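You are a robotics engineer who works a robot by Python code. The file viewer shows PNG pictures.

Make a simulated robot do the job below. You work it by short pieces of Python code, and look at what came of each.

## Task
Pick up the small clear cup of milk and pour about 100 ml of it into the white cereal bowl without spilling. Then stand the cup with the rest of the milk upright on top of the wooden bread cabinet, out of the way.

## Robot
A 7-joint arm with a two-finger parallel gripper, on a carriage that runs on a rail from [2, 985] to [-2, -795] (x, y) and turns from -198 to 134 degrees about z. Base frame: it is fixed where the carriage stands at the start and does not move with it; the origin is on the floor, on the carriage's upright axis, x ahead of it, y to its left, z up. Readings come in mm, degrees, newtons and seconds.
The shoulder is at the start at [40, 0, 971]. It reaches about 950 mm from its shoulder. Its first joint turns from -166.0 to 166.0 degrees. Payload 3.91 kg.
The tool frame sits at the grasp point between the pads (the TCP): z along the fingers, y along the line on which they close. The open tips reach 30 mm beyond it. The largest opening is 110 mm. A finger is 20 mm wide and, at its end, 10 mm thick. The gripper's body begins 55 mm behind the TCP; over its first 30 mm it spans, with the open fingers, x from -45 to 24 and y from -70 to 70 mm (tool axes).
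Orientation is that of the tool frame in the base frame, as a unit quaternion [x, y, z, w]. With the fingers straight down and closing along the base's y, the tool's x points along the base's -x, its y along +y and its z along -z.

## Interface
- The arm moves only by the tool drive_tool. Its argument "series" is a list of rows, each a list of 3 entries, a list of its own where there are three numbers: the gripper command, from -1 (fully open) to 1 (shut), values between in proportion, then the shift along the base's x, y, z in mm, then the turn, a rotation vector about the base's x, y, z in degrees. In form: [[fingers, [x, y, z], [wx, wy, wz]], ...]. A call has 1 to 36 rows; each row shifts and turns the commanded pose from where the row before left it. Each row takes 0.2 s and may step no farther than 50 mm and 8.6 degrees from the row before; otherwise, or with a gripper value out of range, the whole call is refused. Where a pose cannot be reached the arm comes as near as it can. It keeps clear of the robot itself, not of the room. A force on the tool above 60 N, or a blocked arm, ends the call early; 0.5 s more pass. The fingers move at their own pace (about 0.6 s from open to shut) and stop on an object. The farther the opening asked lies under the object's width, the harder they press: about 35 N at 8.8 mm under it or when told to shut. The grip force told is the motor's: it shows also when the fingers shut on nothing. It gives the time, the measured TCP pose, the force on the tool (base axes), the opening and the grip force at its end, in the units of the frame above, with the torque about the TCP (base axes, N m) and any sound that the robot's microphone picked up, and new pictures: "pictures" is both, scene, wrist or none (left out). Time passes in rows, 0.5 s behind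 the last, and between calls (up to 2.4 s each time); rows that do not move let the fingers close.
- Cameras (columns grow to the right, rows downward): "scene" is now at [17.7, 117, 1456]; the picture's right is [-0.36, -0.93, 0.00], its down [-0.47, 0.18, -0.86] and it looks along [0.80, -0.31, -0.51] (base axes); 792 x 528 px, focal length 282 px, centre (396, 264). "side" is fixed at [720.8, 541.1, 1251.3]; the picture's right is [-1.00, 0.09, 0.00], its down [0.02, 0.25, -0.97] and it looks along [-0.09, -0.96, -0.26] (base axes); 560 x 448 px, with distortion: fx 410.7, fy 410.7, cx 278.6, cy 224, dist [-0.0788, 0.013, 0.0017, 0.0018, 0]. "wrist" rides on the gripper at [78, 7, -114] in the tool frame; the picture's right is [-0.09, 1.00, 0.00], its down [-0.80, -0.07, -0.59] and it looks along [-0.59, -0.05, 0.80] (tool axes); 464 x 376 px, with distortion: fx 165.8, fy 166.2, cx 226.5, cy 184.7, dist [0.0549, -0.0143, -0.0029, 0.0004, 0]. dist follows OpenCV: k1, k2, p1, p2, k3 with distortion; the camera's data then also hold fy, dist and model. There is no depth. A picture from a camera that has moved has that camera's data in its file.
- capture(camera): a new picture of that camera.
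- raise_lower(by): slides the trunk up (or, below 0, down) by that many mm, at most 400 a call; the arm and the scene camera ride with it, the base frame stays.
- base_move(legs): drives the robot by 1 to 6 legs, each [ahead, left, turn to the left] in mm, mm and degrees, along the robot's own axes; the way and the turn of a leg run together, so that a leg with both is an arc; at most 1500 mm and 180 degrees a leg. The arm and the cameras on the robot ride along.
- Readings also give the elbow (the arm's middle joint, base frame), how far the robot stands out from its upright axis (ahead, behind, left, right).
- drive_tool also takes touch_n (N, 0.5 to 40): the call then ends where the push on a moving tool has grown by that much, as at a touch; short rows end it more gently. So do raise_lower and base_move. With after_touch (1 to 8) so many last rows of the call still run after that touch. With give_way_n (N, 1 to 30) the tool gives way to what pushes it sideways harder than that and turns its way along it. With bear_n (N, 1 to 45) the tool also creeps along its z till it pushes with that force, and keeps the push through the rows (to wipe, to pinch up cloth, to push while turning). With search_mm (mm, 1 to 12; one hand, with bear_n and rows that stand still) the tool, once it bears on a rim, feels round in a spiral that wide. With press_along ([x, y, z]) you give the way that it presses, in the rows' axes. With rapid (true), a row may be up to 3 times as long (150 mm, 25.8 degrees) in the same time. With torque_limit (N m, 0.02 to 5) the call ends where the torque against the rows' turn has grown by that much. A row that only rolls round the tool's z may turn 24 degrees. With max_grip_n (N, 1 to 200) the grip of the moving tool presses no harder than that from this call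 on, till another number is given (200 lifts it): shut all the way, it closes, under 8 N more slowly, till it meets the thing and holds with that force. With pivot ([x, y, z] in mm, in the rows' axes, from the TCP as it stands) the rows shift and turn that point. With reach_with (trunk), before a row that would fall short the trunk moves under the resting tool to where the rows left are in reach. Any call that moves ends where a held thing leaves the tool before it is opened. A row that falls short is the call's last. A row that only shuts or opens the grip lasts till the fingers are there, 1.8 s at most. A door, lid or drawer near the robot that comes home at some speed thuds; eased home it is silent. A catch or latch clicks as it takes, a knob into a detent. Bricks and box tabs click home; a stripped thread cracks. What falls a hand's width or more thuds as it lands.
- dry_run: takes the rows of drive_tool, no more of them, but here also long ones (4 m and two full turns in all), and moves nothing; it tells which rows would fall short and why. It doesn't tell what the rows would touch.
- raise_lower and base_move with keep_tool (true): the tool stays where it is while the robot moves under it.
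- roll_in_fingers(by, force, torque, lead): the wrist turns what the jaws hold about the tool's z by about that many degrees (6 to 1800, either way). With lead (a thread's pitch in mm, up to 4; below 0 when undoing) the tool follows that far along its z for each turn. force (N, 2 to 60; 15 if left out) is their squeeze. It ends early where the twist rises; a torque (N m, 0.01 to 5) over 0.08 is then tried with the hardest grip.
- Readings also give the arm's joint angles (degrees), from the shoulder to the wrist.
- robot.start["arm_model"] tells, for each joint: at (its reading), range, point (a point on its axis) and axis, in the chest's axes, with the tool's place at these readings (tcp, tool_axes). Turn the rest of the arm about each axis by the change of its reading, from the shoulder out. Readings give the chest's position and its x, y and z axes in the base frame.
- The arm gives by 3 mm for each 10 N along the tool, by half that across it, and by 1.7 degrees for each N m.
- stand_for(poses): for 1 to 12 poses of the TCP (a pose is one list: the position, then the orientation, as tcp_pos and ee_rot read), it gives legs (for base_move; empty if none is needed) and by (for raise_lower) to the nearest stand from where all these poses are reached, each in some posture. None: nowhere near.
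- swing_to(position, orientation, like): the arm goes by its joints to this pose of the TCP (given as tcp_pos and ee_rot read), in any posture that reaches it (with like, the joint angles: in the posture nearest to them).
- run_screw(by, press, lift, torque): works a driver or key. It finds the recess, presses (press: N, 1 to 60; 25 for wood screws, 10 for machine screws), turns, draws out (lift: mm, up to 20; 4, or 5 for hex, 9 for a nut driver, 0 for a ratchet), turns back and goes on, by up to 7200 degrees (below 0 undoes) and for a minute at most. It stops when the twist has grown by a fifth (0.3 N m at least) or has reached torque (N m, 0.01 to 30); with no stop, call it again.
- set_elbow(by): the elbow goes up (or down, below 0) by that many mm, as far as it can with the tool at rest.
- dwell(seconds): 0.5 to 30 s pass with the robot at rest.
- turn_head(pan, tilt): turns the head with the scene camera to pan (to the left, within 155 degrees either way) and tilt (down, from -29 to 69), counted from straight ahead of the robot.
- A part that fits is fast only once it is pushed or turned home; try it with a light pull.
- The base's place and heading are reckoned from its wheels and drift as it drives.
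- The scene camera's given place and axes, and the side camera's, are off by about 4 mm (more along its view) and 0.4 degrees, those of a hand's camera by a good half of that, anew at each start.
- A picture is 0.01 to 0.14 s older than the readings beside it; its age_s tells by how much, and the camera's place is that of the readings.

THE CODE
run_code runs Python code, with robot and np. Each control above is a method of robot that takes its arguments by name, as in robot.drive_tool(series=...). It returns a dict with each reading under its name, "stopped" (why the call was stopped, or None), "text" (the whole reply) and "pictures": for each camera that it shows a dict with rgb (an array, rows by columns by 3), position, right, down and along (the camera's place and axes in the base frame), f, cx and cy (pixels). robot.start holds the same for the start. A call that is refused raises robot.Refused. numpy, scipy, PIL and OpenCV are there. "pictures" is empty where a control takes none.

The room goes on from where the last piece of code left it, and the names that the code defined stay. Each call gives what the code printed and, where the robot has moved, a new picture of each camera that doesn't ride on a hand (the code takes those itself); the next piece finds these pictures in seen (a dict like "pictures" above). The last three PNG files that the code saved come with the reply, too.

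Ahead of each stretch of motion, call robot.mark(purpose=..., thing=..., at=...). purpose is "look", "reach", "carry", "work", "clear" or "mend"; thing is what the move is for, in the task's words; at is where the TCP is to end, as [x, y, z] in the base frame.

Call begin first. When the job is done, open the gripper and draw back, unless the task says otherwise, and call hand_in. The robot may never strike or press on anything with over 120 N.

Request:
begin()

```text
The code runs in /workdir/runs/start0.
t: 0.0
tcp_pos: [350.5, -224.1, 1325.2]
ee_rot: [0.0, 1.0, 0.0, -0.001]
ft_force: [0.0, 0.0, -0.3]
wrist_torque: [0.02, 0.01, -0.02]
finger_gap: 110.1
grasp_force: 0.1
joint angles: [36.0, 5.2, 0.4, 60.1, 0.0, 114.8, -35.7]
elbow: [98.0, -41.1, 1346.6]
trunk travel left (down, up): [-416.0, 174.0]
robot x, y, heading: [1.0, 1.6, 0.2]
stands out: [406.0, 209.0, 1195.0, 1005.0]
chest position: [0.6, -0.1, 969.8]
chest axes: [[1.0, 0.0, 0.0], [0.0, 1.0, 0.0], [0.0, 0.0, 1.0]]
head pan, tilt: [-21.2, 30.5]
at 0 s; pictures: scene, side
```

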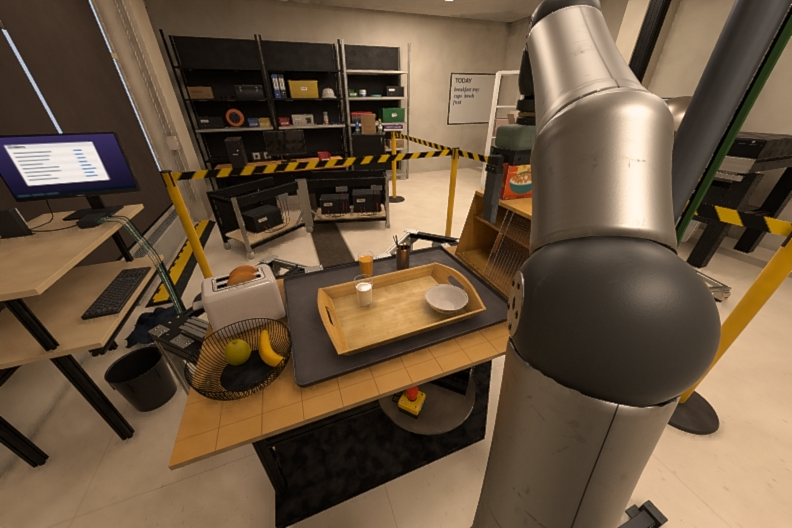

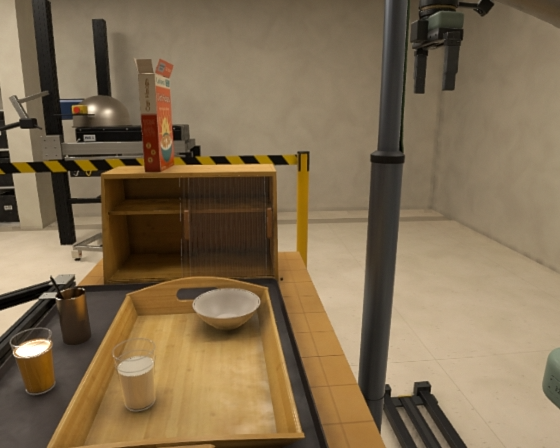

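```python
import numpy as np, cv2, os
from PIL import Image
s=robot.start
for k,v in s.items():
    if k not in('pictures',): print(k, v)
for k,p in s['pictures'].items():
    print(k,{a:b for a,b in p.items() if a!='rgb'})
def up(p,box,f,name):
    x0,y0,x1,y1=box
    im=Image.fromarray(np.asarray(p['rgb'] if isinstance(p,dict) else p).astype(np.uint8)).crop(box).resize(((x1-x0)*f,(y1-y0)*f),Image.LANCZOS); im.save(name)
w=robot.capture(camera='wrist')
print(w['text'])
pw0=w['pictures']['wrist']
print({a:b for a,b in pw0.items() if a!='rgb'})
up(pw0,(0,0,464,376),2,'w.png')
up(s['pictures']['scene'],(290,150,560,370),4,'a.png')
up(s['pictures']['side'],(0,130,330,448),3,'b.png')
```

```text
stopped None
text t: 0.0
tcp_pos: [350.5, -224.1, 1325.2]
ee_rot: [0.0, 1.0, 0.0, -0.001]
ft_force: [0.0, 0.0, -0.3]
wrist_torque: [0.02, 0.01, -0.02]
finger_gap: 110.1
grasp_force: 0.1
joint angles: [36.0, 5.2, 0.4, 60.1, 0.0, 114.8, -35.7]
elbow: [98.0, -41.1, 1346.6]
trunk travel left (down, up): [-416.0, 174.0]
robot x, y, heading: [1.0, 1.6, 0.2]
stands out: [406.0, 209.0, 1195.0, 1005.0]
chest position: [0.6, -0.1, 969.8]
chest axes: [[1.0, 0.0, 0.0], [0.0, 1.0, 0.0], [0.0, 0.0, 1.0]]
head pan, tilt: [-21.2, 30.5]
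t 0.0
tcp_pos [350.5, -224.1, 1325.2]
ee_rot [0.0, 1.0, 0.0, -0.001]
ft_force [0.0, 0.0, -0.3]
wrist_torque [0.02, 0.01, -0.02]
finger_gap 110.1
grasp_force 0.1
joint angles [36.0, 5.2, 0.4, 60.1, 0.0, 114.8, -35.7]
elbow [98.0, -41.1, 1346.6]
trunk travel left (down, up) [-416.0, 174.0]
robot x, y, heading [1.0, 1.6, 0.2]
stands out [406.0, 209.0, 1195.0, 1005.0]
chest position [0.6, -0.1, 969.8]
chest axes [[1.0, 0.0, 0.0], [0.0, 1.0, 0.0], [0.0, 0.0, 1.0]]
head pan, tilt [-21.2, 30.5]
arm_model {'at': [36.01, 5.17, 0.36, 60.06, -0.04, 114.76, -35.66], 'range': [[-164.0, 164.0], [-84.0, 118.0], [-147.0, 147.0], [2.0, 147.0], [-164.0, 164.0], [-115.0, 115.0], [-172.0, 172.0]], 'point': [[40.0, 0.0, -160.0], [40.0, 0.0, 0.0], [48.3, -6.0, 113.5], [98.3, -42.1, 375.0], [170.4, -93.9, 457.6], [351.0, -223.5, 560.2], [351.0, -223.5, 490.2]], 'axis': [[0.0, 0.0, -1.0], [0.588, 0.8089, 0.0], [0.0729, -0.053, 0.9959], [0.5829, 0.8126, 0.0006], [0.7377, -0.5295, 0.4189], [0.5831, 0.8124, 0.0], [0.0, -0.0001, -1.0]], 'slides': [False, False, False, False, False, False, False], 'tcp': [351.0, -223.5, 355.2], 'tool_axes': [[-1.0, 0.0002, 0.0], [0.0002, 1.0, -0.0001], [0.0, -0.0001, -1.0]]}
scene {'position': array([  17.7,  117. , 1456. ]), 'right': array([-0.3614, -0.9324,  0.    ]), 'down': array([-0.4726,  0.1832, -0.862 ]), 'along': array([ 0.8038, -0.3115, -0.5069]), 'f': 282.2, 'cx': 396.0, 'cy': 264.0, 'age_s': 0.035}
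wrist {'position': array([ 273.2, -217. , 1439.7]), 'right': array([8.91e-02, 9.96e-01, 3.00e-04]), 'down': array([ 0.8009, -0.0718,  0.5945]), 'along': array([ 0.5922, -0.0527, -0.8041]), 'f': 165.8, 'cx': 226.5, 'cy': 184.7, 'fy': 166.2, 'dist': array([ 0.0549, -0.0143, -0.0029,  0.0004,  0.    ]), 'model': 'radial', 'age_s': 0.025}
side {'position': array([ 720.8,  541.1, 1251.3]), 'right': array([-0.9956,  0.0939,  0.    ]), 'down': array([ 0.024 ,  0.2549, -0.9667]), 'along': array([-0.0907, -0.9624, -0.256 ]), 'f': 410.7, 'cx': 278.6, 'cy': 224.0, 'fy': 410.7, 'dist': array([-0.0788,  0.013 ,  0.0017,  0.0018,  0.    ]), 'model': 'radial', 'age_s': 0.061}
taken
{'position': array([ 273.2, -217. , 1439.7]), 'right': array([8.91e-02, 9.96e-01, 3.00e-04]), 'down': array([ 0.8009, -0.0718,  0.5945]), 'along': array([ 0.5922, -0.0527, -0.8041]), 'f': 165.8, 'cx': 226.5, 'cy': 184.7, 'fy': 166.2, 'dist': array([ 0.0549, -0.0143, -0.0029,  0.0004,  0.    ]), 'model': 'radial', 'age_s': 0.025}
at 0 s; pictures: w.png, a.png, b.png
```

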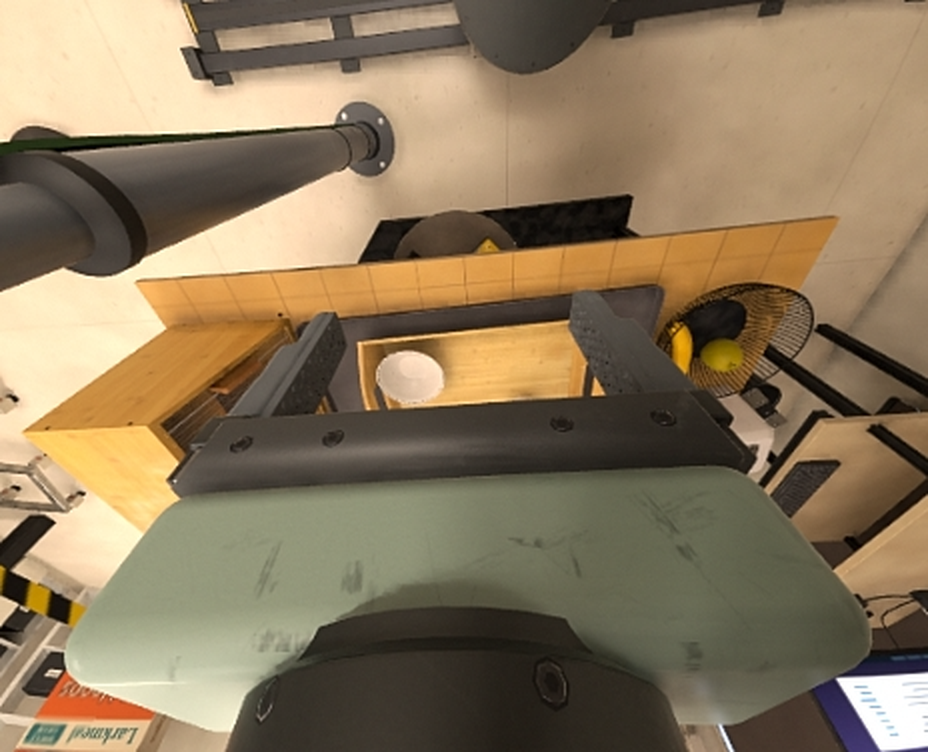

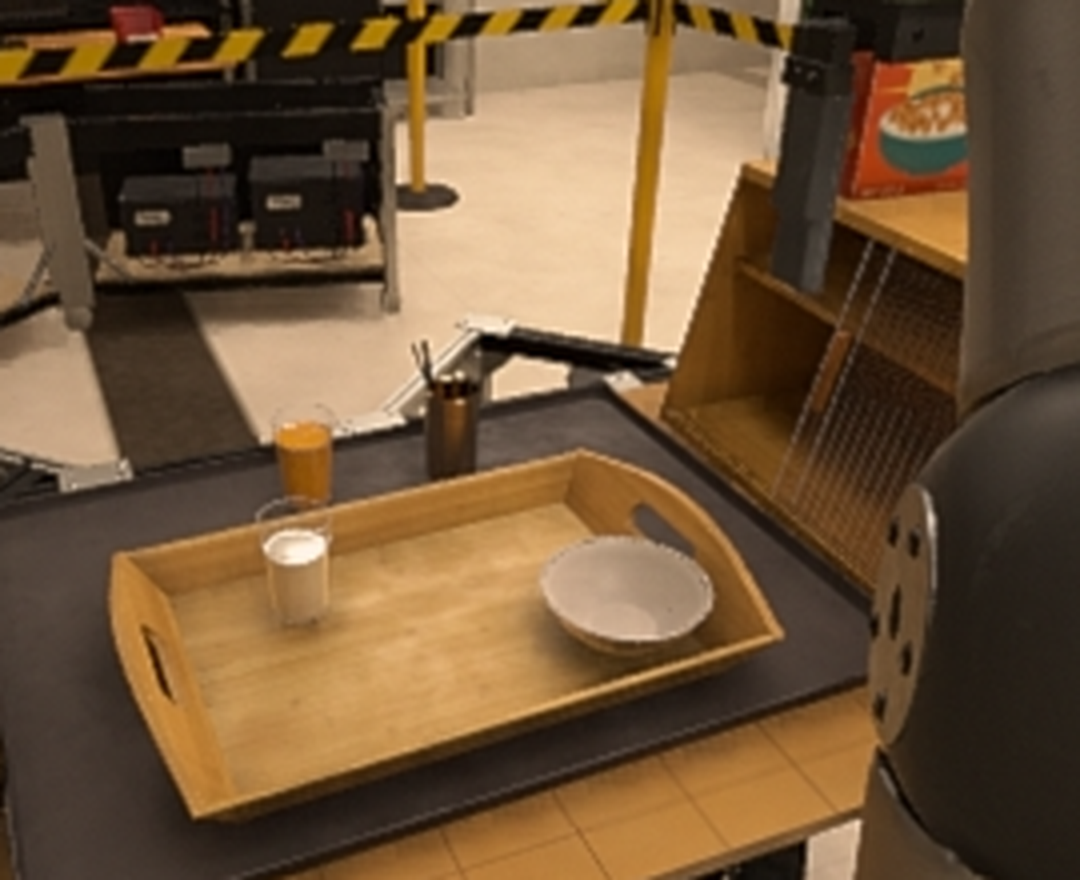

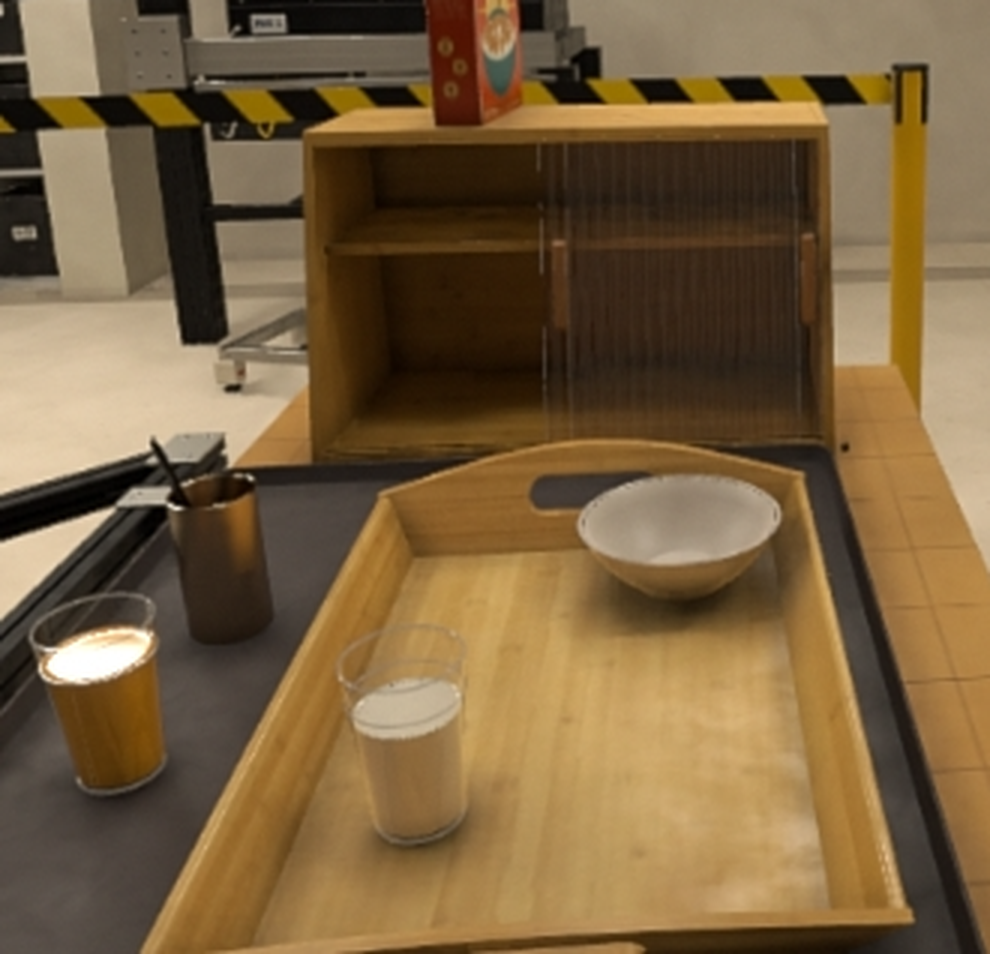

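```python
def cap(cam,n=6):
    ps=[robot.capture(camera=cam)['pictures'][cam] for i in range(n)]
    p=dict(ps[-1]); p['rgb']=np.mean([q['rgb'].astype(float) for q in ps],0); return p
def K(p): return np.array([[p['f'],0,p['cx']],[0,p.get('fy',p['f']),p['cy']],[0,0,1.]])
def Rm(p): return np.array([p['right'],p['down'],p['along']])
def D(p): return np.array(p.get('dist',np.zeros(5)),float)
def ray(p,u,v):
    x=cv2.undistortPointsIter(np.array([[[u,v]]],float),K(p),D(p),None,None,(3,100,1e-9))[0,0]
    d=Rm(p).T@np.array([x[0],x[1],1]); return np.array(p['position'],float),d/np.linalg.norm(d)
def proj(p,X):
    X=np.atleast_2d(np.array(X,float)); c=(X-p['position'])@Rm(p).T
    return cv2.projectPoints(c,np.zeros(3),np.zeros(3),K(p),D(p))[0][:,0]
def tri(*obs):
    A=np.zeros((3,3));b=np.zeros(3);rs=[]
    for p,u,v in obs:
        o,d=ray(p,u,v);M=np.eye(3)-np.outer(d,d);A+=M;b+=M@o;rs.append((o,M))
    X=np.linalg.solve(A,b);return X.round(1),[round(float(np.linalg.norm(M@(X-o))),1) for o,M in rs]
def onz(p,u,v,z):
    o,d=ray(p,u,v);return (o+d*(z-o[2])/d[2]).round(1)
from PIL import ImageDraw
def upg(p,box,f,name,step=10,pts=None,gain=1.0,curves=None):
    x0,y0,x1,y1=box
    a=np.clip(np.asarray(p['rgb'],float)*gain,0,255).astype(np.uint8)
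    im=Image.fromarray(a).crop(box).resize(((x1-x0)*f,(y1-y0)*f),Image.BICUBIC);d=ImageDraw.Draw(im)
    T=lambda u,v:((u-x0+.5)*f,(v-y0+.5)*f)
    if step:
        for u in range((x0//step+1)*step,x1,step):
            d.line([T(u,y0-.5),(T(u,0)[0],8)],fill=(0,255,255));d.text((T(u,0)[0]-8,9),str(u),fill=(0,255,255))
            for v in range((y0//step+1)*step,y1,step):
                a_,b_=T(u,v);d.point([(a_,b_),(a_+1,b_),(a_,b_+1),(a_-1,b_),(a_,b_-1)],fill=(0,255,255))
        for v in range((y0//step+1)*step,y1,step):
            d.line([(0,T(0,v)[1]),(8,T(0,v)[1])],fill=(0,255,255));d.text((10,T(0,v)[1]-5),str(v),fill=(0,255,255))
    if pts is not None:
        for u,v in pts:
            a_,b_=T(u,v);d.ellipse([a_-1,b_-1,a_+1,b_+1],fill=(255,0,0))
    if name: im.save(name)
    return im
sc0=cap('scene');sd0=cap('side');pw0=cap('wrist')
upg(sc0,(340,245,395,315),14,'a.png',5)
upg(sd0,(100,325,175,420),11,'b.png',5)
upg(sd0,(180,270,280,340),10,'c.png',5)
```

```text
at 0 s; pictures: a.png, b.png, c.png
```

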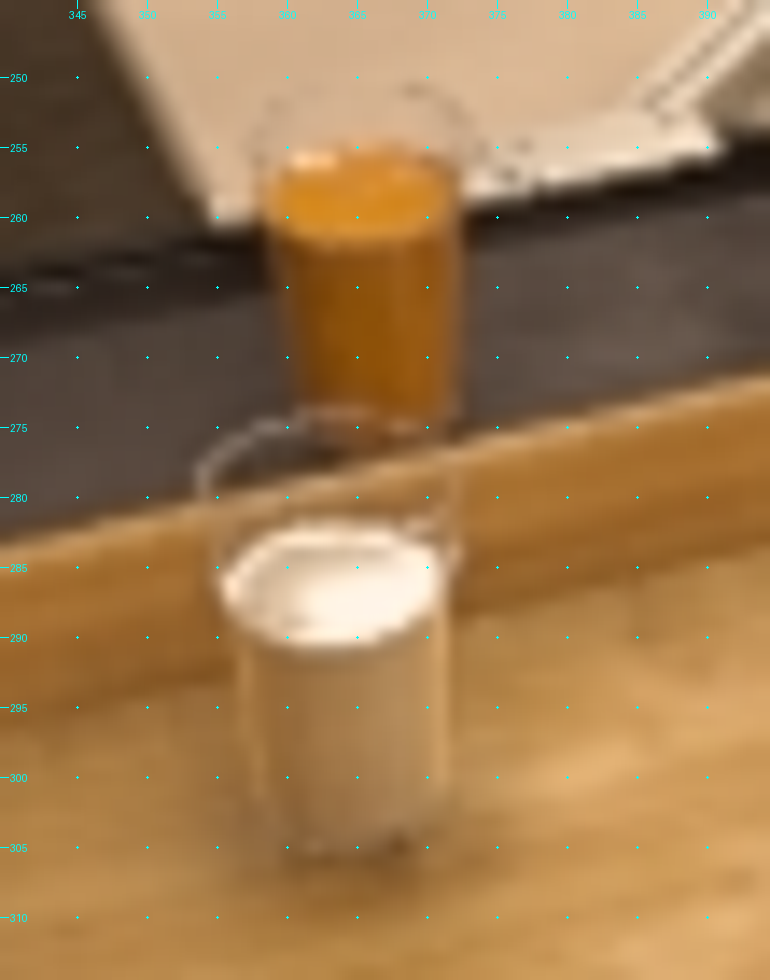

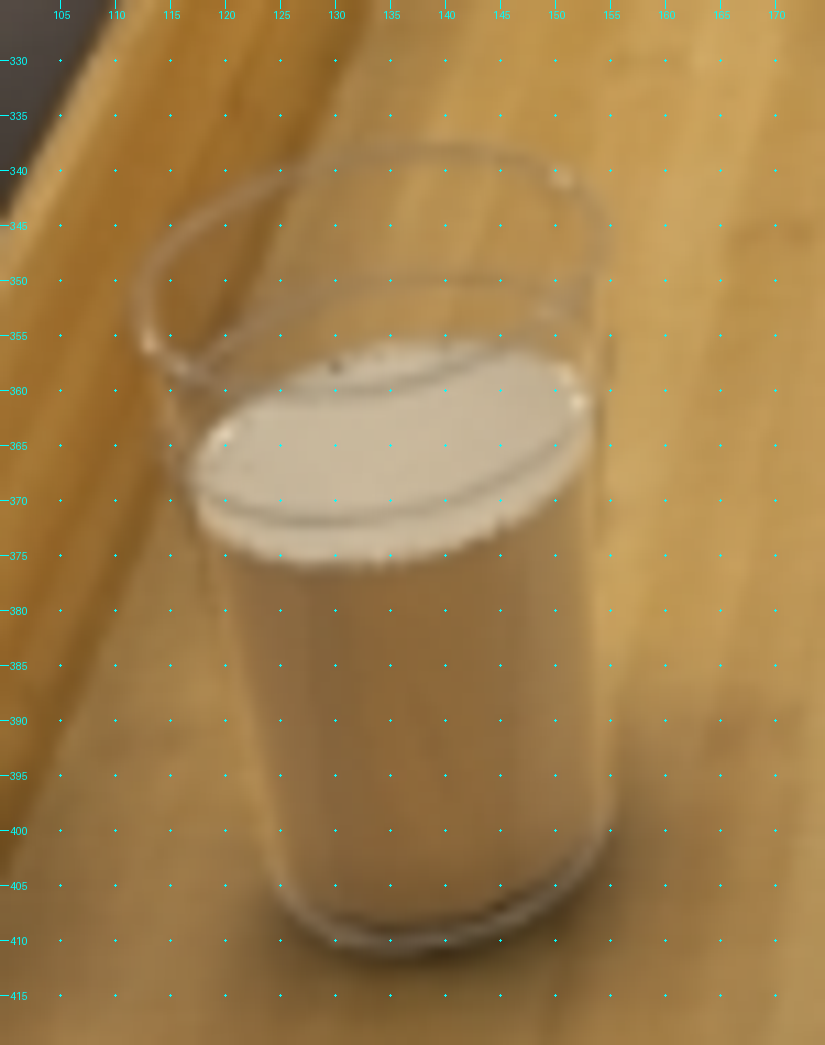

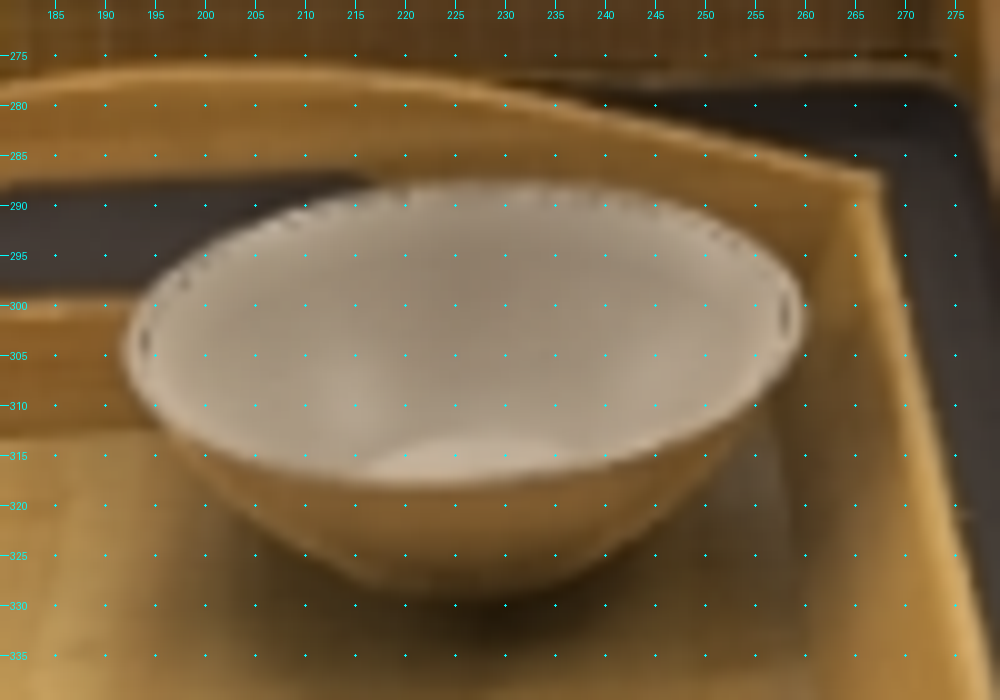

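```python
print('milk top',tri((sc0,363.1,286.2),(sd0,135,365.7)))
print('rim',tri((sc0,362.8,278.5),(sd0,133.3,349.2)))
print('bottom',tri((sc0,364.7,302),(sd0,139.5,401.5)))
print('bowl rim',tri((sc0,446.3,297.2),(sd0,226,302.7)))
upg(sc0,(305,240,525,370),5,'a.png',10)
upg(sd0,(0,150,330,448),3,'b.png',20)
upg(pw0,(0,40,330,280),4,'c.png',20)
```

```text
milk top (array([909.5, -92.3, 829. ]), [5.9, 5.9])
rim (array([909.7, -92.9, 862.8]), [4.4, 4.4])
bottom (array([909.8, -94.9, 751.5]), [6.8, 6.8])
bowl rim (array([ 759.2, -378. ,  805.3]), [7.3, 7.3])
at 0 s; pictures: a.png, b.png, c.png
```

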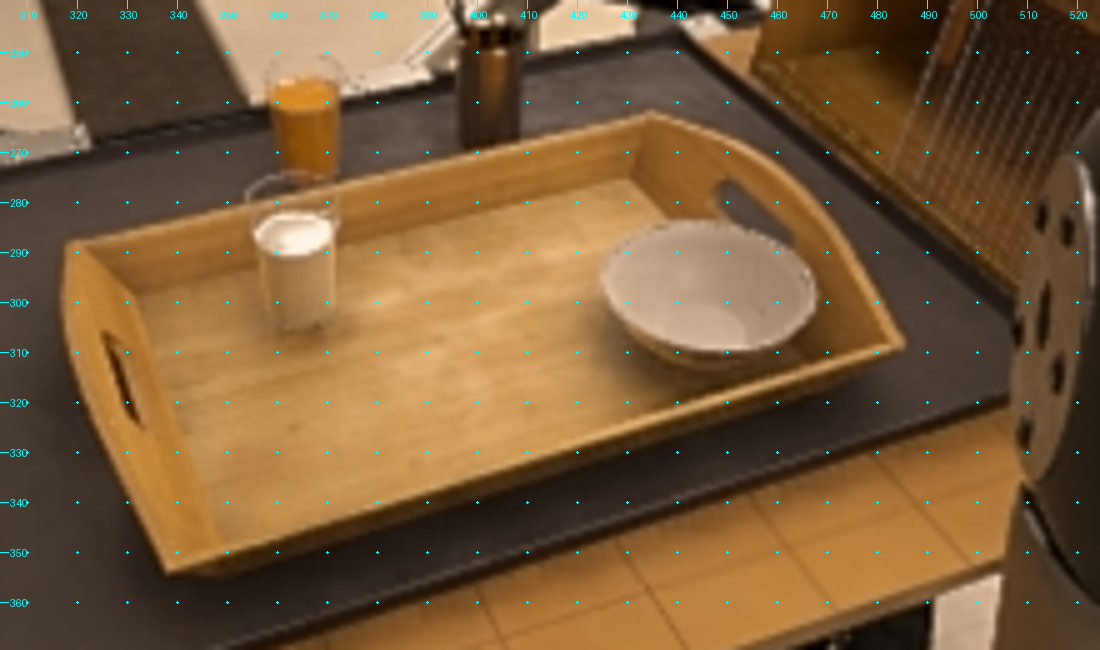

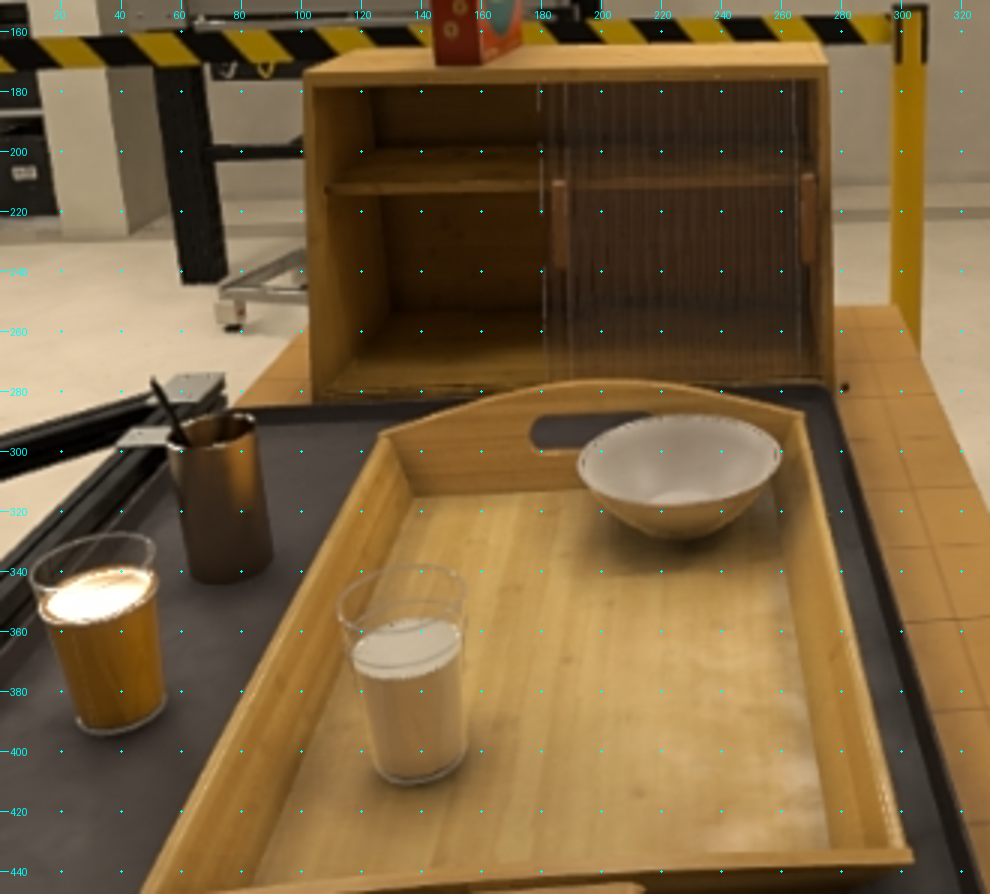

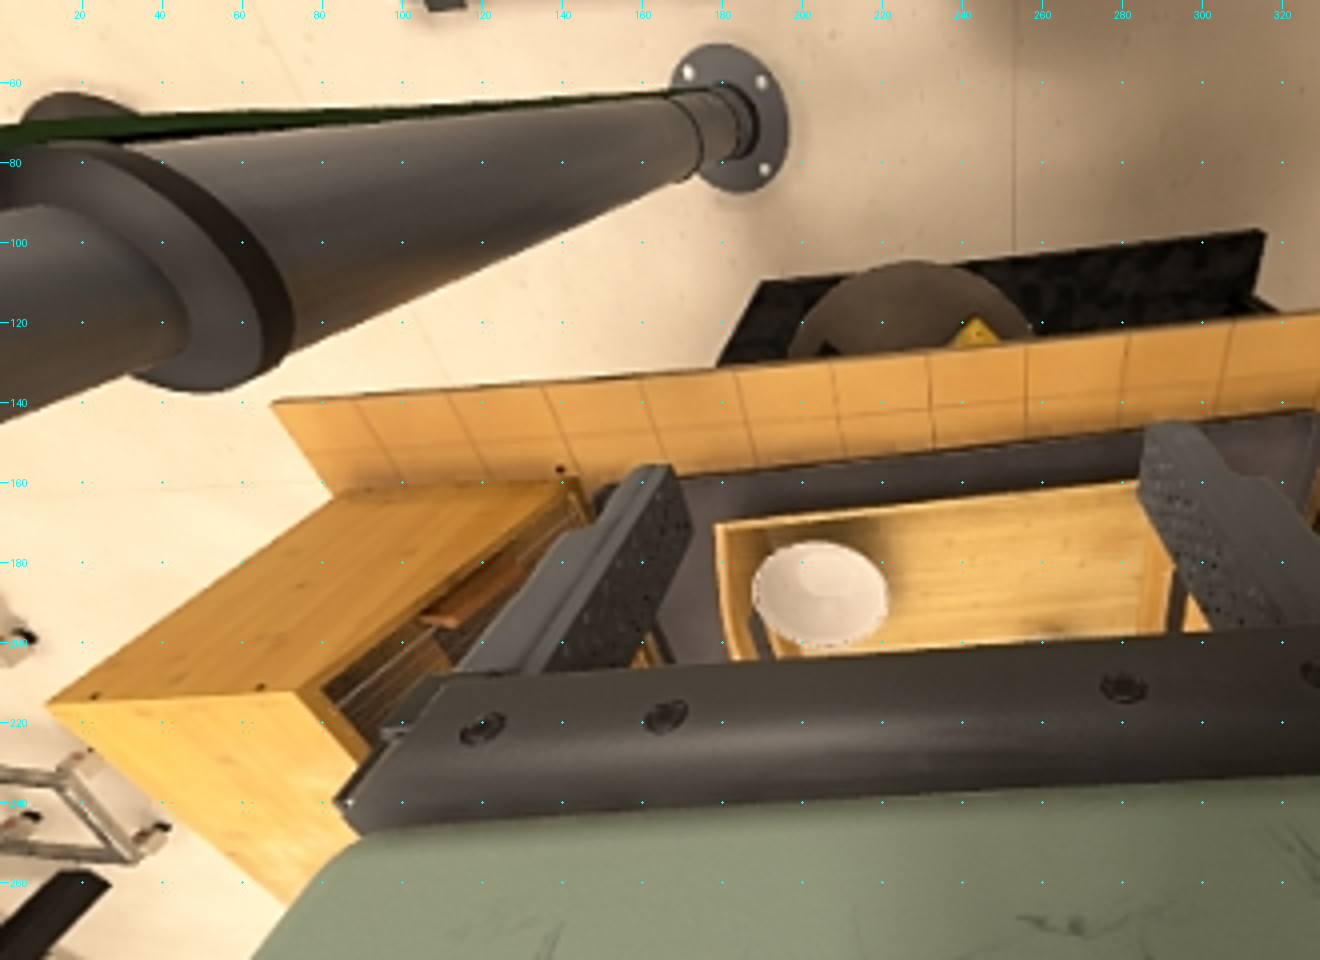

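```python
def mont(items,name,r=12,f=12,cols=4):
    W=2*r*f; rows=(len(items)+cols-1)//cols
    M=Image.new('RGB',(cols*(W+4),rows*(W+4)))
    for i,(p,u,v) in enumerate(items):
        x0=int(round(u))-r;y0=int(round(v))-r
        M.paste(upg(p,(x0,y0,x0+2*r,y0+2*r),f,None,5,pts=[(u,v)]),((i%cols)*(W+4),(i//cols)*(W+4)))
    M.save(name)
from scipy.spatial.transform import Rotation as Ro
T0=np.array(s['tcp_pos']);R0=Ro.from_quat(s['ee_rot']).as_matrix()
tips=np.array([[x,y,30] for x in(-10,10) for y in(-65,-55,55,65)])@R0.T+T0
a=upg(sd0,(400,30,480,105),8,None,10,pts=proj(sd0,tips),gain=1.5)
b=upg(sc0,(465,160,535,235),8,None,10,pts=proj(sc0,tips),gain=1.5)
M=Image.new('RGB',(1210,600));M.paste(a,(0,0));M.paste(b,(645,0));M.save('a.png')
upg(pw0,(130,125,340,220),6,'b.png',10,pts=proj(pw0,tips))
mont([(sc0,485.3,308.3),(sd0,267.5,287),(pw0,178.3,170.5),(sc0,434.7,262),(sd0,125.5,294),(sc0,337.5,354.3),(sd0,304,436.5),(sd0,275,171.5),(pw0,73.5,212.5),(sd0,101,173.5),(sc0,475.5,190.5),(sd0,298.5,251.5),(pw0,67.5,140),(sc0,169,467),(pw0,418.5,108),(sd0,273,164)],'c.png')
```

```text
at 0 s; pictures: a.png, b.png, c.png
```

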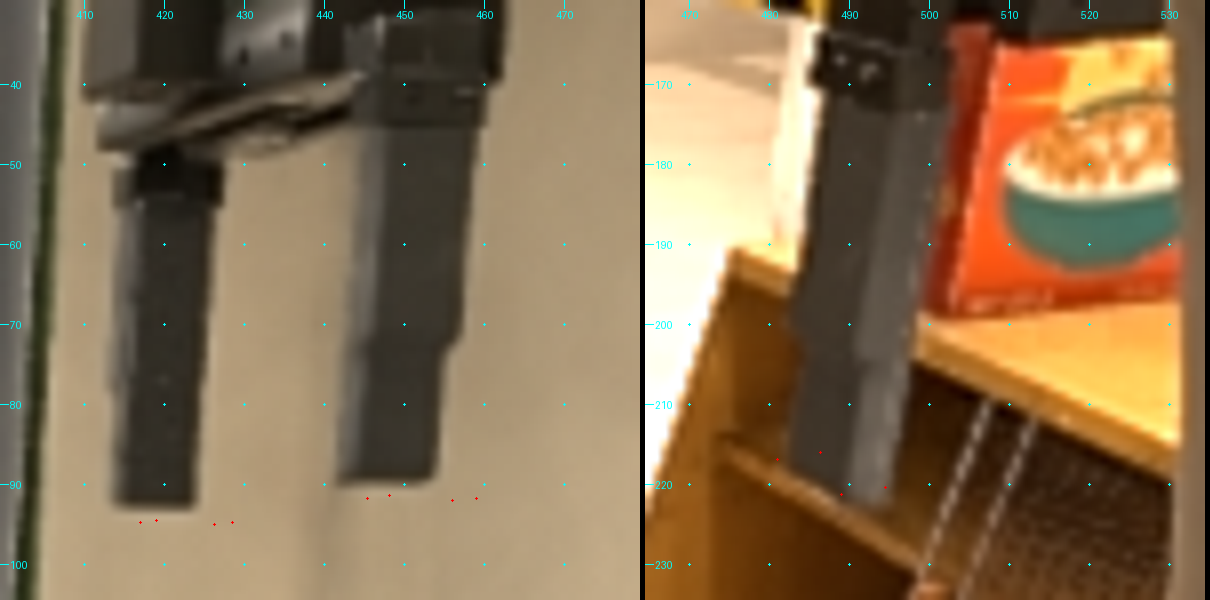

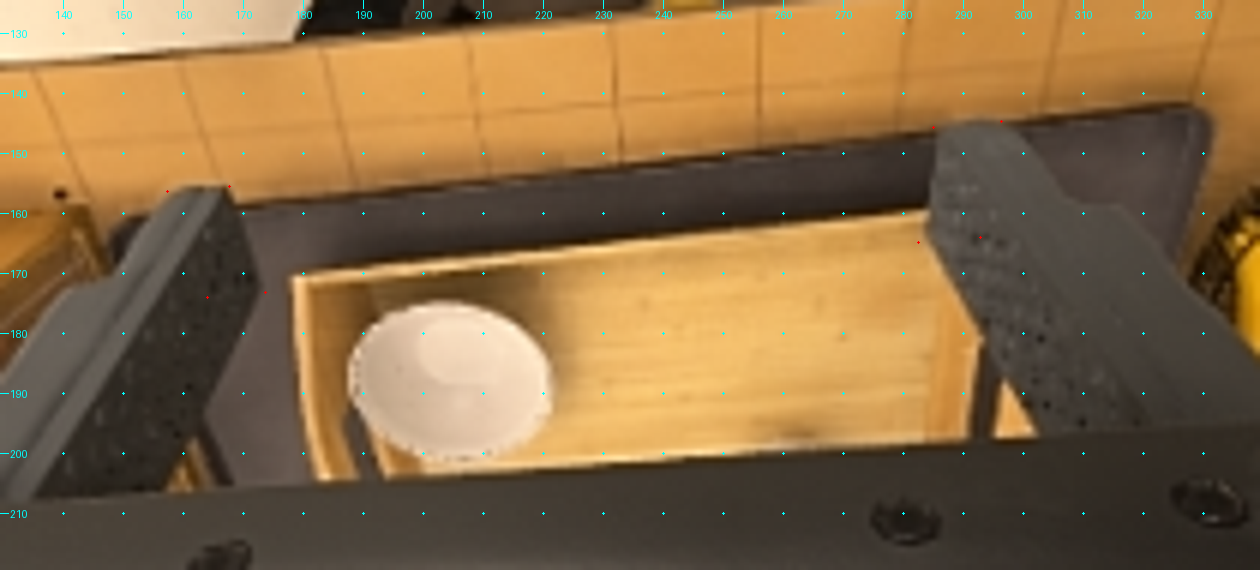

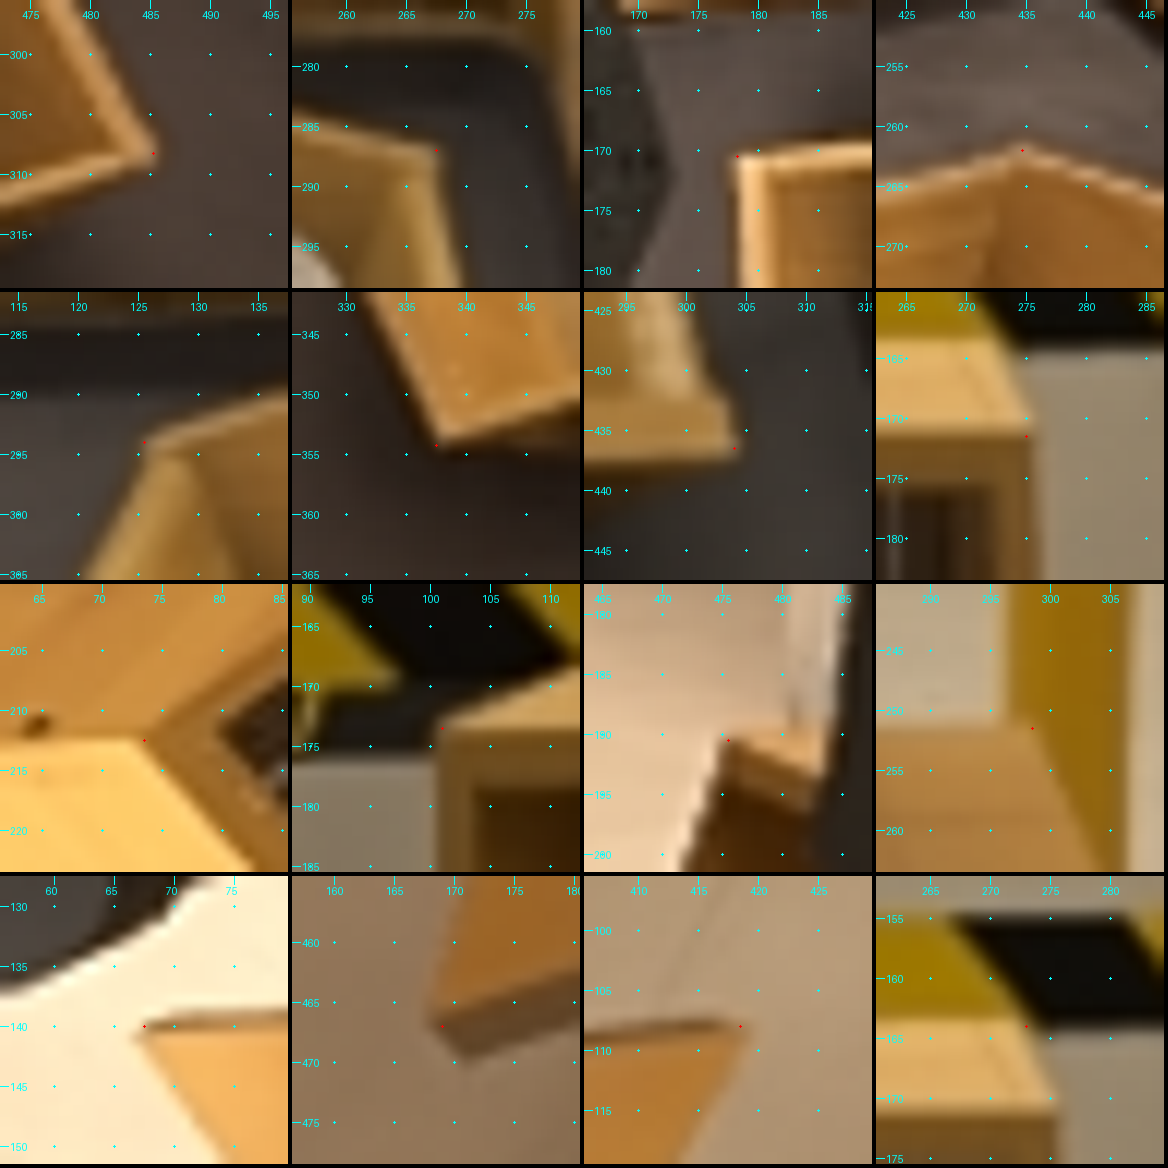

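```python
from scipy.optimize import least_squares
def adj(p,x):
    q=dict(p);R=Rm(p);R2=Ro.from_rotvec(np.radians(x[3:6])).as_matrix()@R
    q['right'],q['down'],q['along']=R2;q['position']=np.array(p['position'])+R.T@x[:3];return q
cams={'sc':sc0,'sd':sd0,'w':pw0}
L={'trayNR':{'sc':(485.8,308.8),'sd':(267.8,287),'w':(178.2,170.3)},
'trayFR':{'sc':(434.9,261.7),'sd':(125.5,293.8)},
'trayNL':{'sc':(337.4,354.5),'sd':(304.3,437)},
'bowl':{'sc':(446.3,296.6),'sd':(226,302.0),'w':(204.5,188.5)},
'milk':{'sc':(363.1,286.2),'sd':(135,365.6)},
'cabFN':{'sd':(275.5,171.3),'w':(72.8,212.4)},
'cabBN':{'sd':(272.7,163.5),'w':(11,215.5)},
'cabFF':{'sd':(100.7,173.5),'sc':(475.3,190.5)},
'tabR':{'sd':(298.3,251.2),'w':(66.7,140.7)},
'tabL':{'sc':(167.7,466.7),'w':(419.2,108.5)},
'dot':{'sd':(281,278.5),'w':(139.5,156.7)}}
tp=lambda x,y,z:R0@np.array([x,y,z])+T0
known=[('sd',tp(0,60,30),(447.7,89.9)),('sd',tp(0,-60,30),(418.7,92.8)),('sc',tp(0,60,30),(488.6,220.2)),('w',tp(10,-55,30),(167.3,155.5)),('w',tp(10,55,30),(286.3,145.3)),('w',tp(-10,-55,30),(173,172.3)),('w',tp(-10,55,30),(283.5,163.5))]
names=list(L);X0=[tri(*[(cams[c],*uv) for c,uv in L[n].items()])[0] for n in names]
sig=np.array([4,4,6,.4,.4,.4]*2+[2,2,3,.22,.22,.22])
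def res(x):
    C={c:adj(cams[c],x[6*i:6*i+6]) for i,c in enumerate(cams)};r=list(x[:18]/sig)
    P={n:x[18+3*j:21+3*j] for j,n in enumerate(names)}
    for n in names:
        for c,uv in L[n].items(): r+=list((proj(C[c],P[n])[0]-uv)/.5)
    for c,X,uv in known: r+=list((proj(C[c],X)[0]-uv)/.7)
    r+=[(P['trayNR'][2]-P['trayFR'][2]),(P['trayNR'][2]-P['trayNL'][2]),P['cabFN'][2]-P['cabBN'][2],P['cabFN'][2]-P['cabFF'][2],P['tabR'][2]-P['tabL'][2]]
    return np.array(r)
o=least_squares(res,np.r_[np.zeros(18),np.ravel(X0)])
print(o.cost,o.x[:18].reshape(3,6).round(2))
for j,n in enumerate(names):print(n,o.x[18+3*j:21+3*j].round(1))
XC={'scene':o.x[:6],'side':o.x[6:12],'wrist':o.x[12:18]}
sc=adj(sc0,XC['scene']);sd=adj(sd0,XC['side']);pw=adj(pw0,XC['wrist'])
print('rim',tri((sc,362.8,278.5),(sd,133.3,349.0)))
print('bottom',tri((sc,364.7,302),(sd,139.5,401.5)))
print('juice',tri((sc,365.3,258.3),(sd,32.5,347.5)))
print('pole base',onz(pw,180,69,0),'collar',tri((pw,20,103),(sd,387.5,156)))
print('box', onz(sc,502,199.5,1085), onz(sc,531,198,1085), tri((sc,502,199.5),(sd,160,171.3)))
```

```text
6.208999415242532 [[ 0.48 -2.02  1.4  -0.14  0.23 -0.22]
 [ 3.05  1.25 -2.35  0.26 -0.32  0.04]
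 [ 0.09 -0.    1.79  0.15  0.1  -0.03]]
trayNR [ 645.8 -468.3  802.8]
trayFR [1016.9 -458.1  802.5]
trayNL [632.7  69.1 802.9]
bowl [ 753.5 -367.6  811.5]
milk [904.  -85.7 833.2]
cabFN [ 602.4 -705.4 1080.2]
cabBN [ 596.5 -888.  1080.7]
cabFF [1131.  -715.4 1080.2]
tabR [ 497.5 -913.1  747.7]
tabL [501.2 483.1 747.7]
dot [ 591.2 -641.9  752.6]
rim (array([904.3, -86.6, 866.9]), [1.5, 1.5])
bottom (array([904.3, -87.5, 756.7]), [0.5, 0.5])
juice (array([1111.1, -153. ,  835.1]), [0.5, 0.5])
pole base [ 309.9 -548.3    0. ] collar (array([ 307.7, -550.4, 1139.7]), [1.0, 1.0])
box [ 955.3 -727.3 1085. ] [ 925.7 -856.4 1085. ] (array([ 956. , -728.2, 1083.2]), [1.4, 1.4])
at 0 s; pictures: none, as the robot has not moved
```

```python
from scipy.ndimage import map_coordinates
def circ(c,r,z,n=90): 
    a=np.linspace(0,2*np.pi,n,endpoint=False);return np.c_[c[0]+r*np.cos(a),c[1]+r*np.sin(a),np.full(n,z)]
def pix(l,box,f): return [(x/f+box[0]-.5,y/f+box[1]-.5) for x,y in l]
B=(100,325)
rimpts=pix([(142,295),(165,245),(230,200),(320,165),(430,149),(500,153),(562,177),(598,225),(560,305),(480,358),(400,385),(330,391),(250,388),(185,367),(150,343)],B,11)
ringpts=pix([(310,522),(230,510),(400,513),(480,490),(550,448),(430,279),(350,292),(500,282),(260,332)],B,11)
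milkpts=pix([(192,480),(215,430),(270,392),(380,350),(460,341),(530,350),(575,375),(592,415),(570,478),(500,528),(420,558),(330,569),(250,559),(205,528)],B,11)
botpts=pix([(280,905),(320,937),(395,952),(470,940),(540,910),(595,858)],B,11)
mbot=pix([(290,892),(330,920),(395,932),(470,920),(540,887),(585,845)],B,11)
def fitc(p,pts,z):
    P=np.array([onz(p,u,v,z) for u,v in pts])
    o=least_squares(lambda x:np.hypot(P[:,0]-x[0],P[:,1]-x[1])-x[2],[P[:,0].mean(),P[:,1].mean()-10,30]);return o.x.round(1),np.sqrt(2*o.cost/len(P)).round(2)
def fitz(p,pts,cy,z0):
    def f(x):
        P=np.array([(lambda o,d:o+d*(x[1]-o[2])/d[2])(*ray(p,u,v)) for u,v in pts]);return np.hypot(P[:,0]-x[0],P[:,1]-cy)-x[2]
    o=least_squares(f,[904,z0,30]);return o.x.round(1),np.sqrt(2*o.cost/len(pts)).round(2)
for n,pts,z in[('rim',rimpts,867),('ring',ringpts,843),('milk',milkpts,833),('bot',botpts,757),('mbot',mbot,760)]:
    print(n,fitz(sd,pts,-86.3,z))
bp=pix([(122,345),(150,295),(250,228),(400,184),(500,178),(620,188),(740,232),(795,285),(806,320),(770,388),(680,440),(550,478),(420,488),(280,475),(170,428)],(180,270),10)
print('bowl',fitz(sd,bp,-367.6,811))
print('tray floor corner',tri((sc,430.5,275),(sd,137,315)))
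print('tray handle top',onz(sd,203,276,835), tri((sc,463,275),(sd,203,276)))
upg(sd,(100,325,175,420),11,'b.png',5,pts=np.vstack([proj(sd,circ((904,-86.3),r,z)) for r,z in[(36,867),(27.5,758)]]))
print(robot.dwell.__doc__, [m for m in dir(robot) if not m.startswith('_')])
```

```text
rim (array([903.6, 866.3,  34.6]), np.float64(0.35))
ring (array([903.4, 843. ,  32.9]), np.float64(0.61))
milk (array([903.6, 833. ,  30.6]), np.float64(0.48))
bot (array([903.8, 759.9,  26.7]), np.float64(0.08))
mbot (array([903.8, 762.5,  25.3]), np.float64(0.1))
bowl (array([753.7, 812.9,  82.8]), np.float64(1.41))
tray floor corner (array([ 983.4, -421.9,  758.5]), [0.2, 0.2])
tray handle top [ 816.6 -481.5  835. ] (array([ 817.6, -477.8,  839.9]), [3.5, 3.5])
None ['Refused', 'start']
at 0 s; pictures: b.png
```

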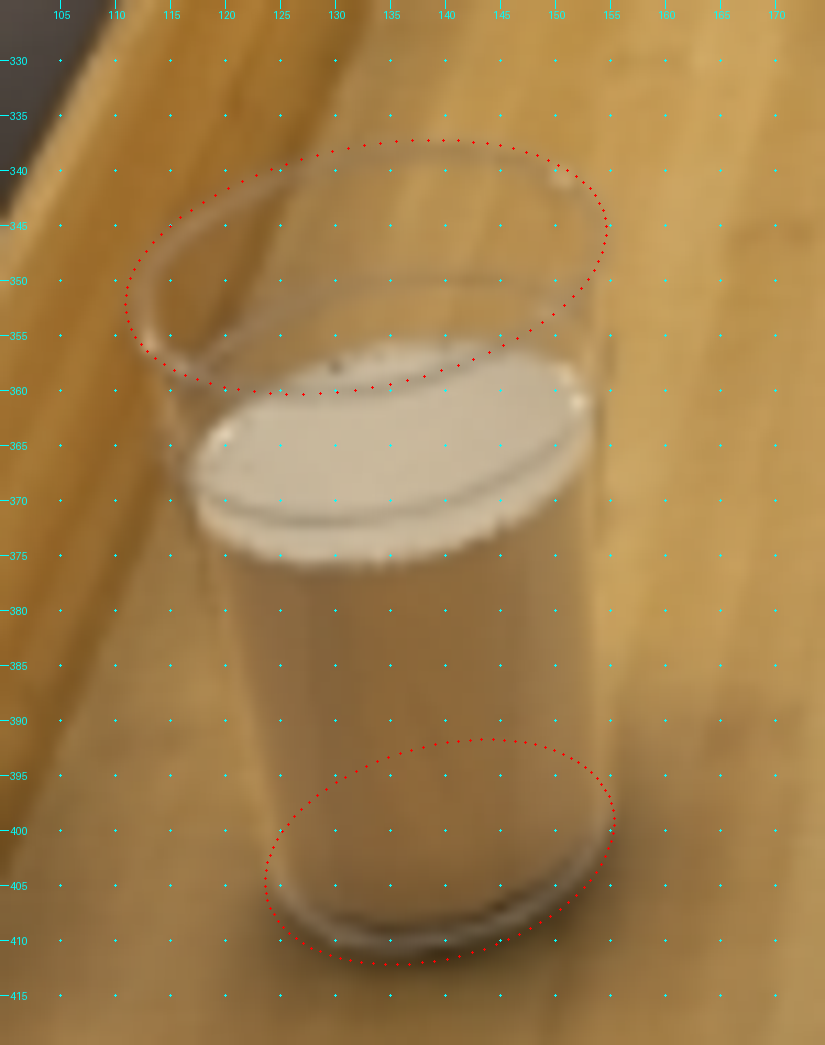

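```python
am=s['arm_model']
def fk(q,chest=np.array([0.6,-0.1,969.8])):
    R=np.eye(3);t=np.zeros(3);P=[]
    for i in range(7):
        p=np.array(am['point'][i]);a=np.array(am['axis'][i]);a=a/np.linalg.norm(a)
        P.append(R@p+t+chest)
        Ri=Ro.from_rotvec(a*np.radians(q[i]-am['at'][i])).as_matrix()
        t=R@(p-Ri@p)+t;R=R@Ri
    return R@np.array(am['tcp'])+t+chest,R@np.array(am['tool_axes']).T,np.array(P)
def ori(head,pitch):
    h=np.array([np.cos(np.radians(head)),np.sin(np.radians(head)),0]);u=np.array([0,0,1.]);c,s_=np.cos(np.radians(pitch)),np.sin(np.radians(pitch))
    z=c*h-s_*u;x=s_*h+c*u;return np.c_[x,np.cross(z,x),z]
def ik(p,R,q0,chest=np.array([0.6,-0.1,969.8])):
    lo,hi=np.array(am['range']).T
    def f(q):
        a,b,_=fk(q,chest);return np.r_[a-p,300*Ro.from_matrix(b@R.T).as_rotvec(),.01*(q-q0)]
    o=least_squares(f,np.clip(q0,lo+.01,hi-.01),bounds=(lo,hi));return o.x,np.linalg.norm(o.fun[:6])
def rows_from(poses,p0,R0_,g):
    rows=[]
    for i,(p,R) in enumerate(poses):
        gi=g[i] if hasattr(g,'__len__') else g
        rows.append([float(gi),[float(v) for v in (p-p0)],[float(v) for v in np.degrees(Ro.from_matrix(R@R0_.T).as_rotvec())]]);p0,R0_=p,R
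    return rows
def mx(rows): return max(np.linalg.norm(r[1]) for r in rows),max(np.linalg.norm(r[2]) for r in rows)
def vol(tilt,rb=25.5,rt=34,H=105,head=0):
    z=np.linspace(0,H,600);r=rb+(rt-rb)*z/H;t=np.radians(tilt)
    d=np.clip((rt-((H-z)*np.cos(t)+head)/np.sin(t))/r,-1,1)
    return np.trapezoid(r*r*(np.arccos(d)-d*np.sqrt(1-d*d)),z)/1000
print([(t,round(vol(t))) for t in range(40,80,2)])
sm=lambda t:(lambda u:u*u*(3-2*u))(np.clip(t,0,1))
CUP=np.array([903.8,-86.3,758.5]);HG=-25;PIT=20
Rg=ori(HG,PIT);G=CUP+[0,0,54]-6*Rg[:,2];PRE=G-95*Rg[:,2]
print(G,PRE)
N=32;poses=[]
P1=T0+np.array([150,90,-60]);P2=PRE-90*Rg[:,2]+[0,0,110]
for i in range(1,N+1):
    u=sm(i/N);p=(1-u)**3*T0+3*u*(1-u)**2*P1+3*u*u*(1-u)*P2+u**3*PRE
    poses.append((p,ori(180+155*u,90+(PIT-90)*u)))
rows1=rows_from(poses,T0,R0,-1);print(mx(rows1))
q=np.array(s['joint angles'])
for i,(p,R) in enumerate(poses):
    q,e=ik(p,R,q)
    if i%3==1:print(p.round(),q.round(),round(e,1),fk(q)[2][[3,5]].round().tolist())
d=robot.dry_run(series=rows1);print(d)
qq=lambda R:Ro.from_matrix(R).as_quat().tolist()
print(robot.stand_for(poses=[[690,-780,1135]+qq(ori(-70,20)),[715,-285,855]+qq(ori(-65,88))])['text'])
```

```text
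[(40, 200), (42, 194), (44, 187), (46, 181), (48, 173), (50, 166), (52, 158), (54, 149), (56, 140), (58, 129), (60, 118), (62, 107), (64, 94), (66, 82), (68, 71), (70, 59), (72, 48), (74, 38), (76, 29), (78, 20)]
[898.69009556 -83.91721243 814.55212086] [817.7832753  -46.18974254 847.04403448]
(np.float64(37.90613210909557), np.float64(7.960913793310907))
[ 356. -221. 1323.] [ 33.   6.  -3.  60.  -0. 115. -37.] 0.5 [[103.0, -42.0, 1344.0], [358.0, -221.0, 1528.0]]
[ 381. -206. 1311.] [ 11.   8. -23.  60.  -0. 115. -44.] 4.3 [[125.0, -32.0, 1341.0], [395.0, -202.0, 1512.0]]
[ 426. -180. 1283.] [ -5.  15. -38.  59.  -0. 115. -56.] 2.9 [[169.0, -12.0, 1329.0], [460.0, -163.0, 1482.0]]
[ 489. -147. 1235.] [ -9.  22. -33.  58.  -6. 111. -67.] 0.0 [[213.0, 6.0, 1310.0], [538.0, -101.0, 1428.0]]
[ 561. -111. 1168.] [-14.  29. -29.  59. -14. 101. -78.] 0.0 [[254.0, 35.0, 1284.0], [606.0, -23.0, 1348.0]]
[ 636.  -78. 1090.] [-19.  37. -26.  63. -23.  85. -85.] 0.0 [[286.0, 67.0, 1254.0], [648.0, 49.0, 1251.0]]
[ 704.  -54. 1010.] [-23.  43. -26.  69. -33.  65. -88.] 0.0 [[308.0, 94.0, 1225.0], [662.0, 92.0, 1148.0]]
[757. -42. 941.] [-26.  49. -29.  76. -46.  42. -84.] 0.0 [[326.0, 118.0, 1195.0], [659.0, 98.0, 1054.0]]
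[793. -40. 889.] [-32.  58. -43.  80. -59.  18. -68.] 0.0 [[340.0, 159.0, 1146.0], [651.0, 76.0, 981.0]]
[812. -44. 858.] [-42.  79. -71.  82. -49.  -9. -57.] 0.0 [[344.0, 224.0, 1030.0], [645.0, 48.0, 934.0]]
[818. -46. 847.] [-43.  87. -78.  83. -40. -16. -59.] 0.0 [[345.0, 230.0, 983.0], [643.0, 35.0, 917.0]]
{'stopped': None, 'text': 'would fall short: row 6 (row 6: joint 6 at its end (1 is at the shoulder); short by 8.0 mm and 2.0 degrees; another posture of the arm reaches the last pose; with reach_with the robot looks for a place from which the rows are in reach)', 'would fall short': 'row 6 (row 6: joint 6 at its end (1 is at the shoulder); short by 8.0 mm and 2.0 degrees; another posture of the arm reaches the last pose; with reach_with the robot looks for a place from which the rows are in reach)', 'pictures': {}}
legs: [[-0.8, -377.1, 0.0]]
by: 100.0
at 0 s; pictures: scene, side
```

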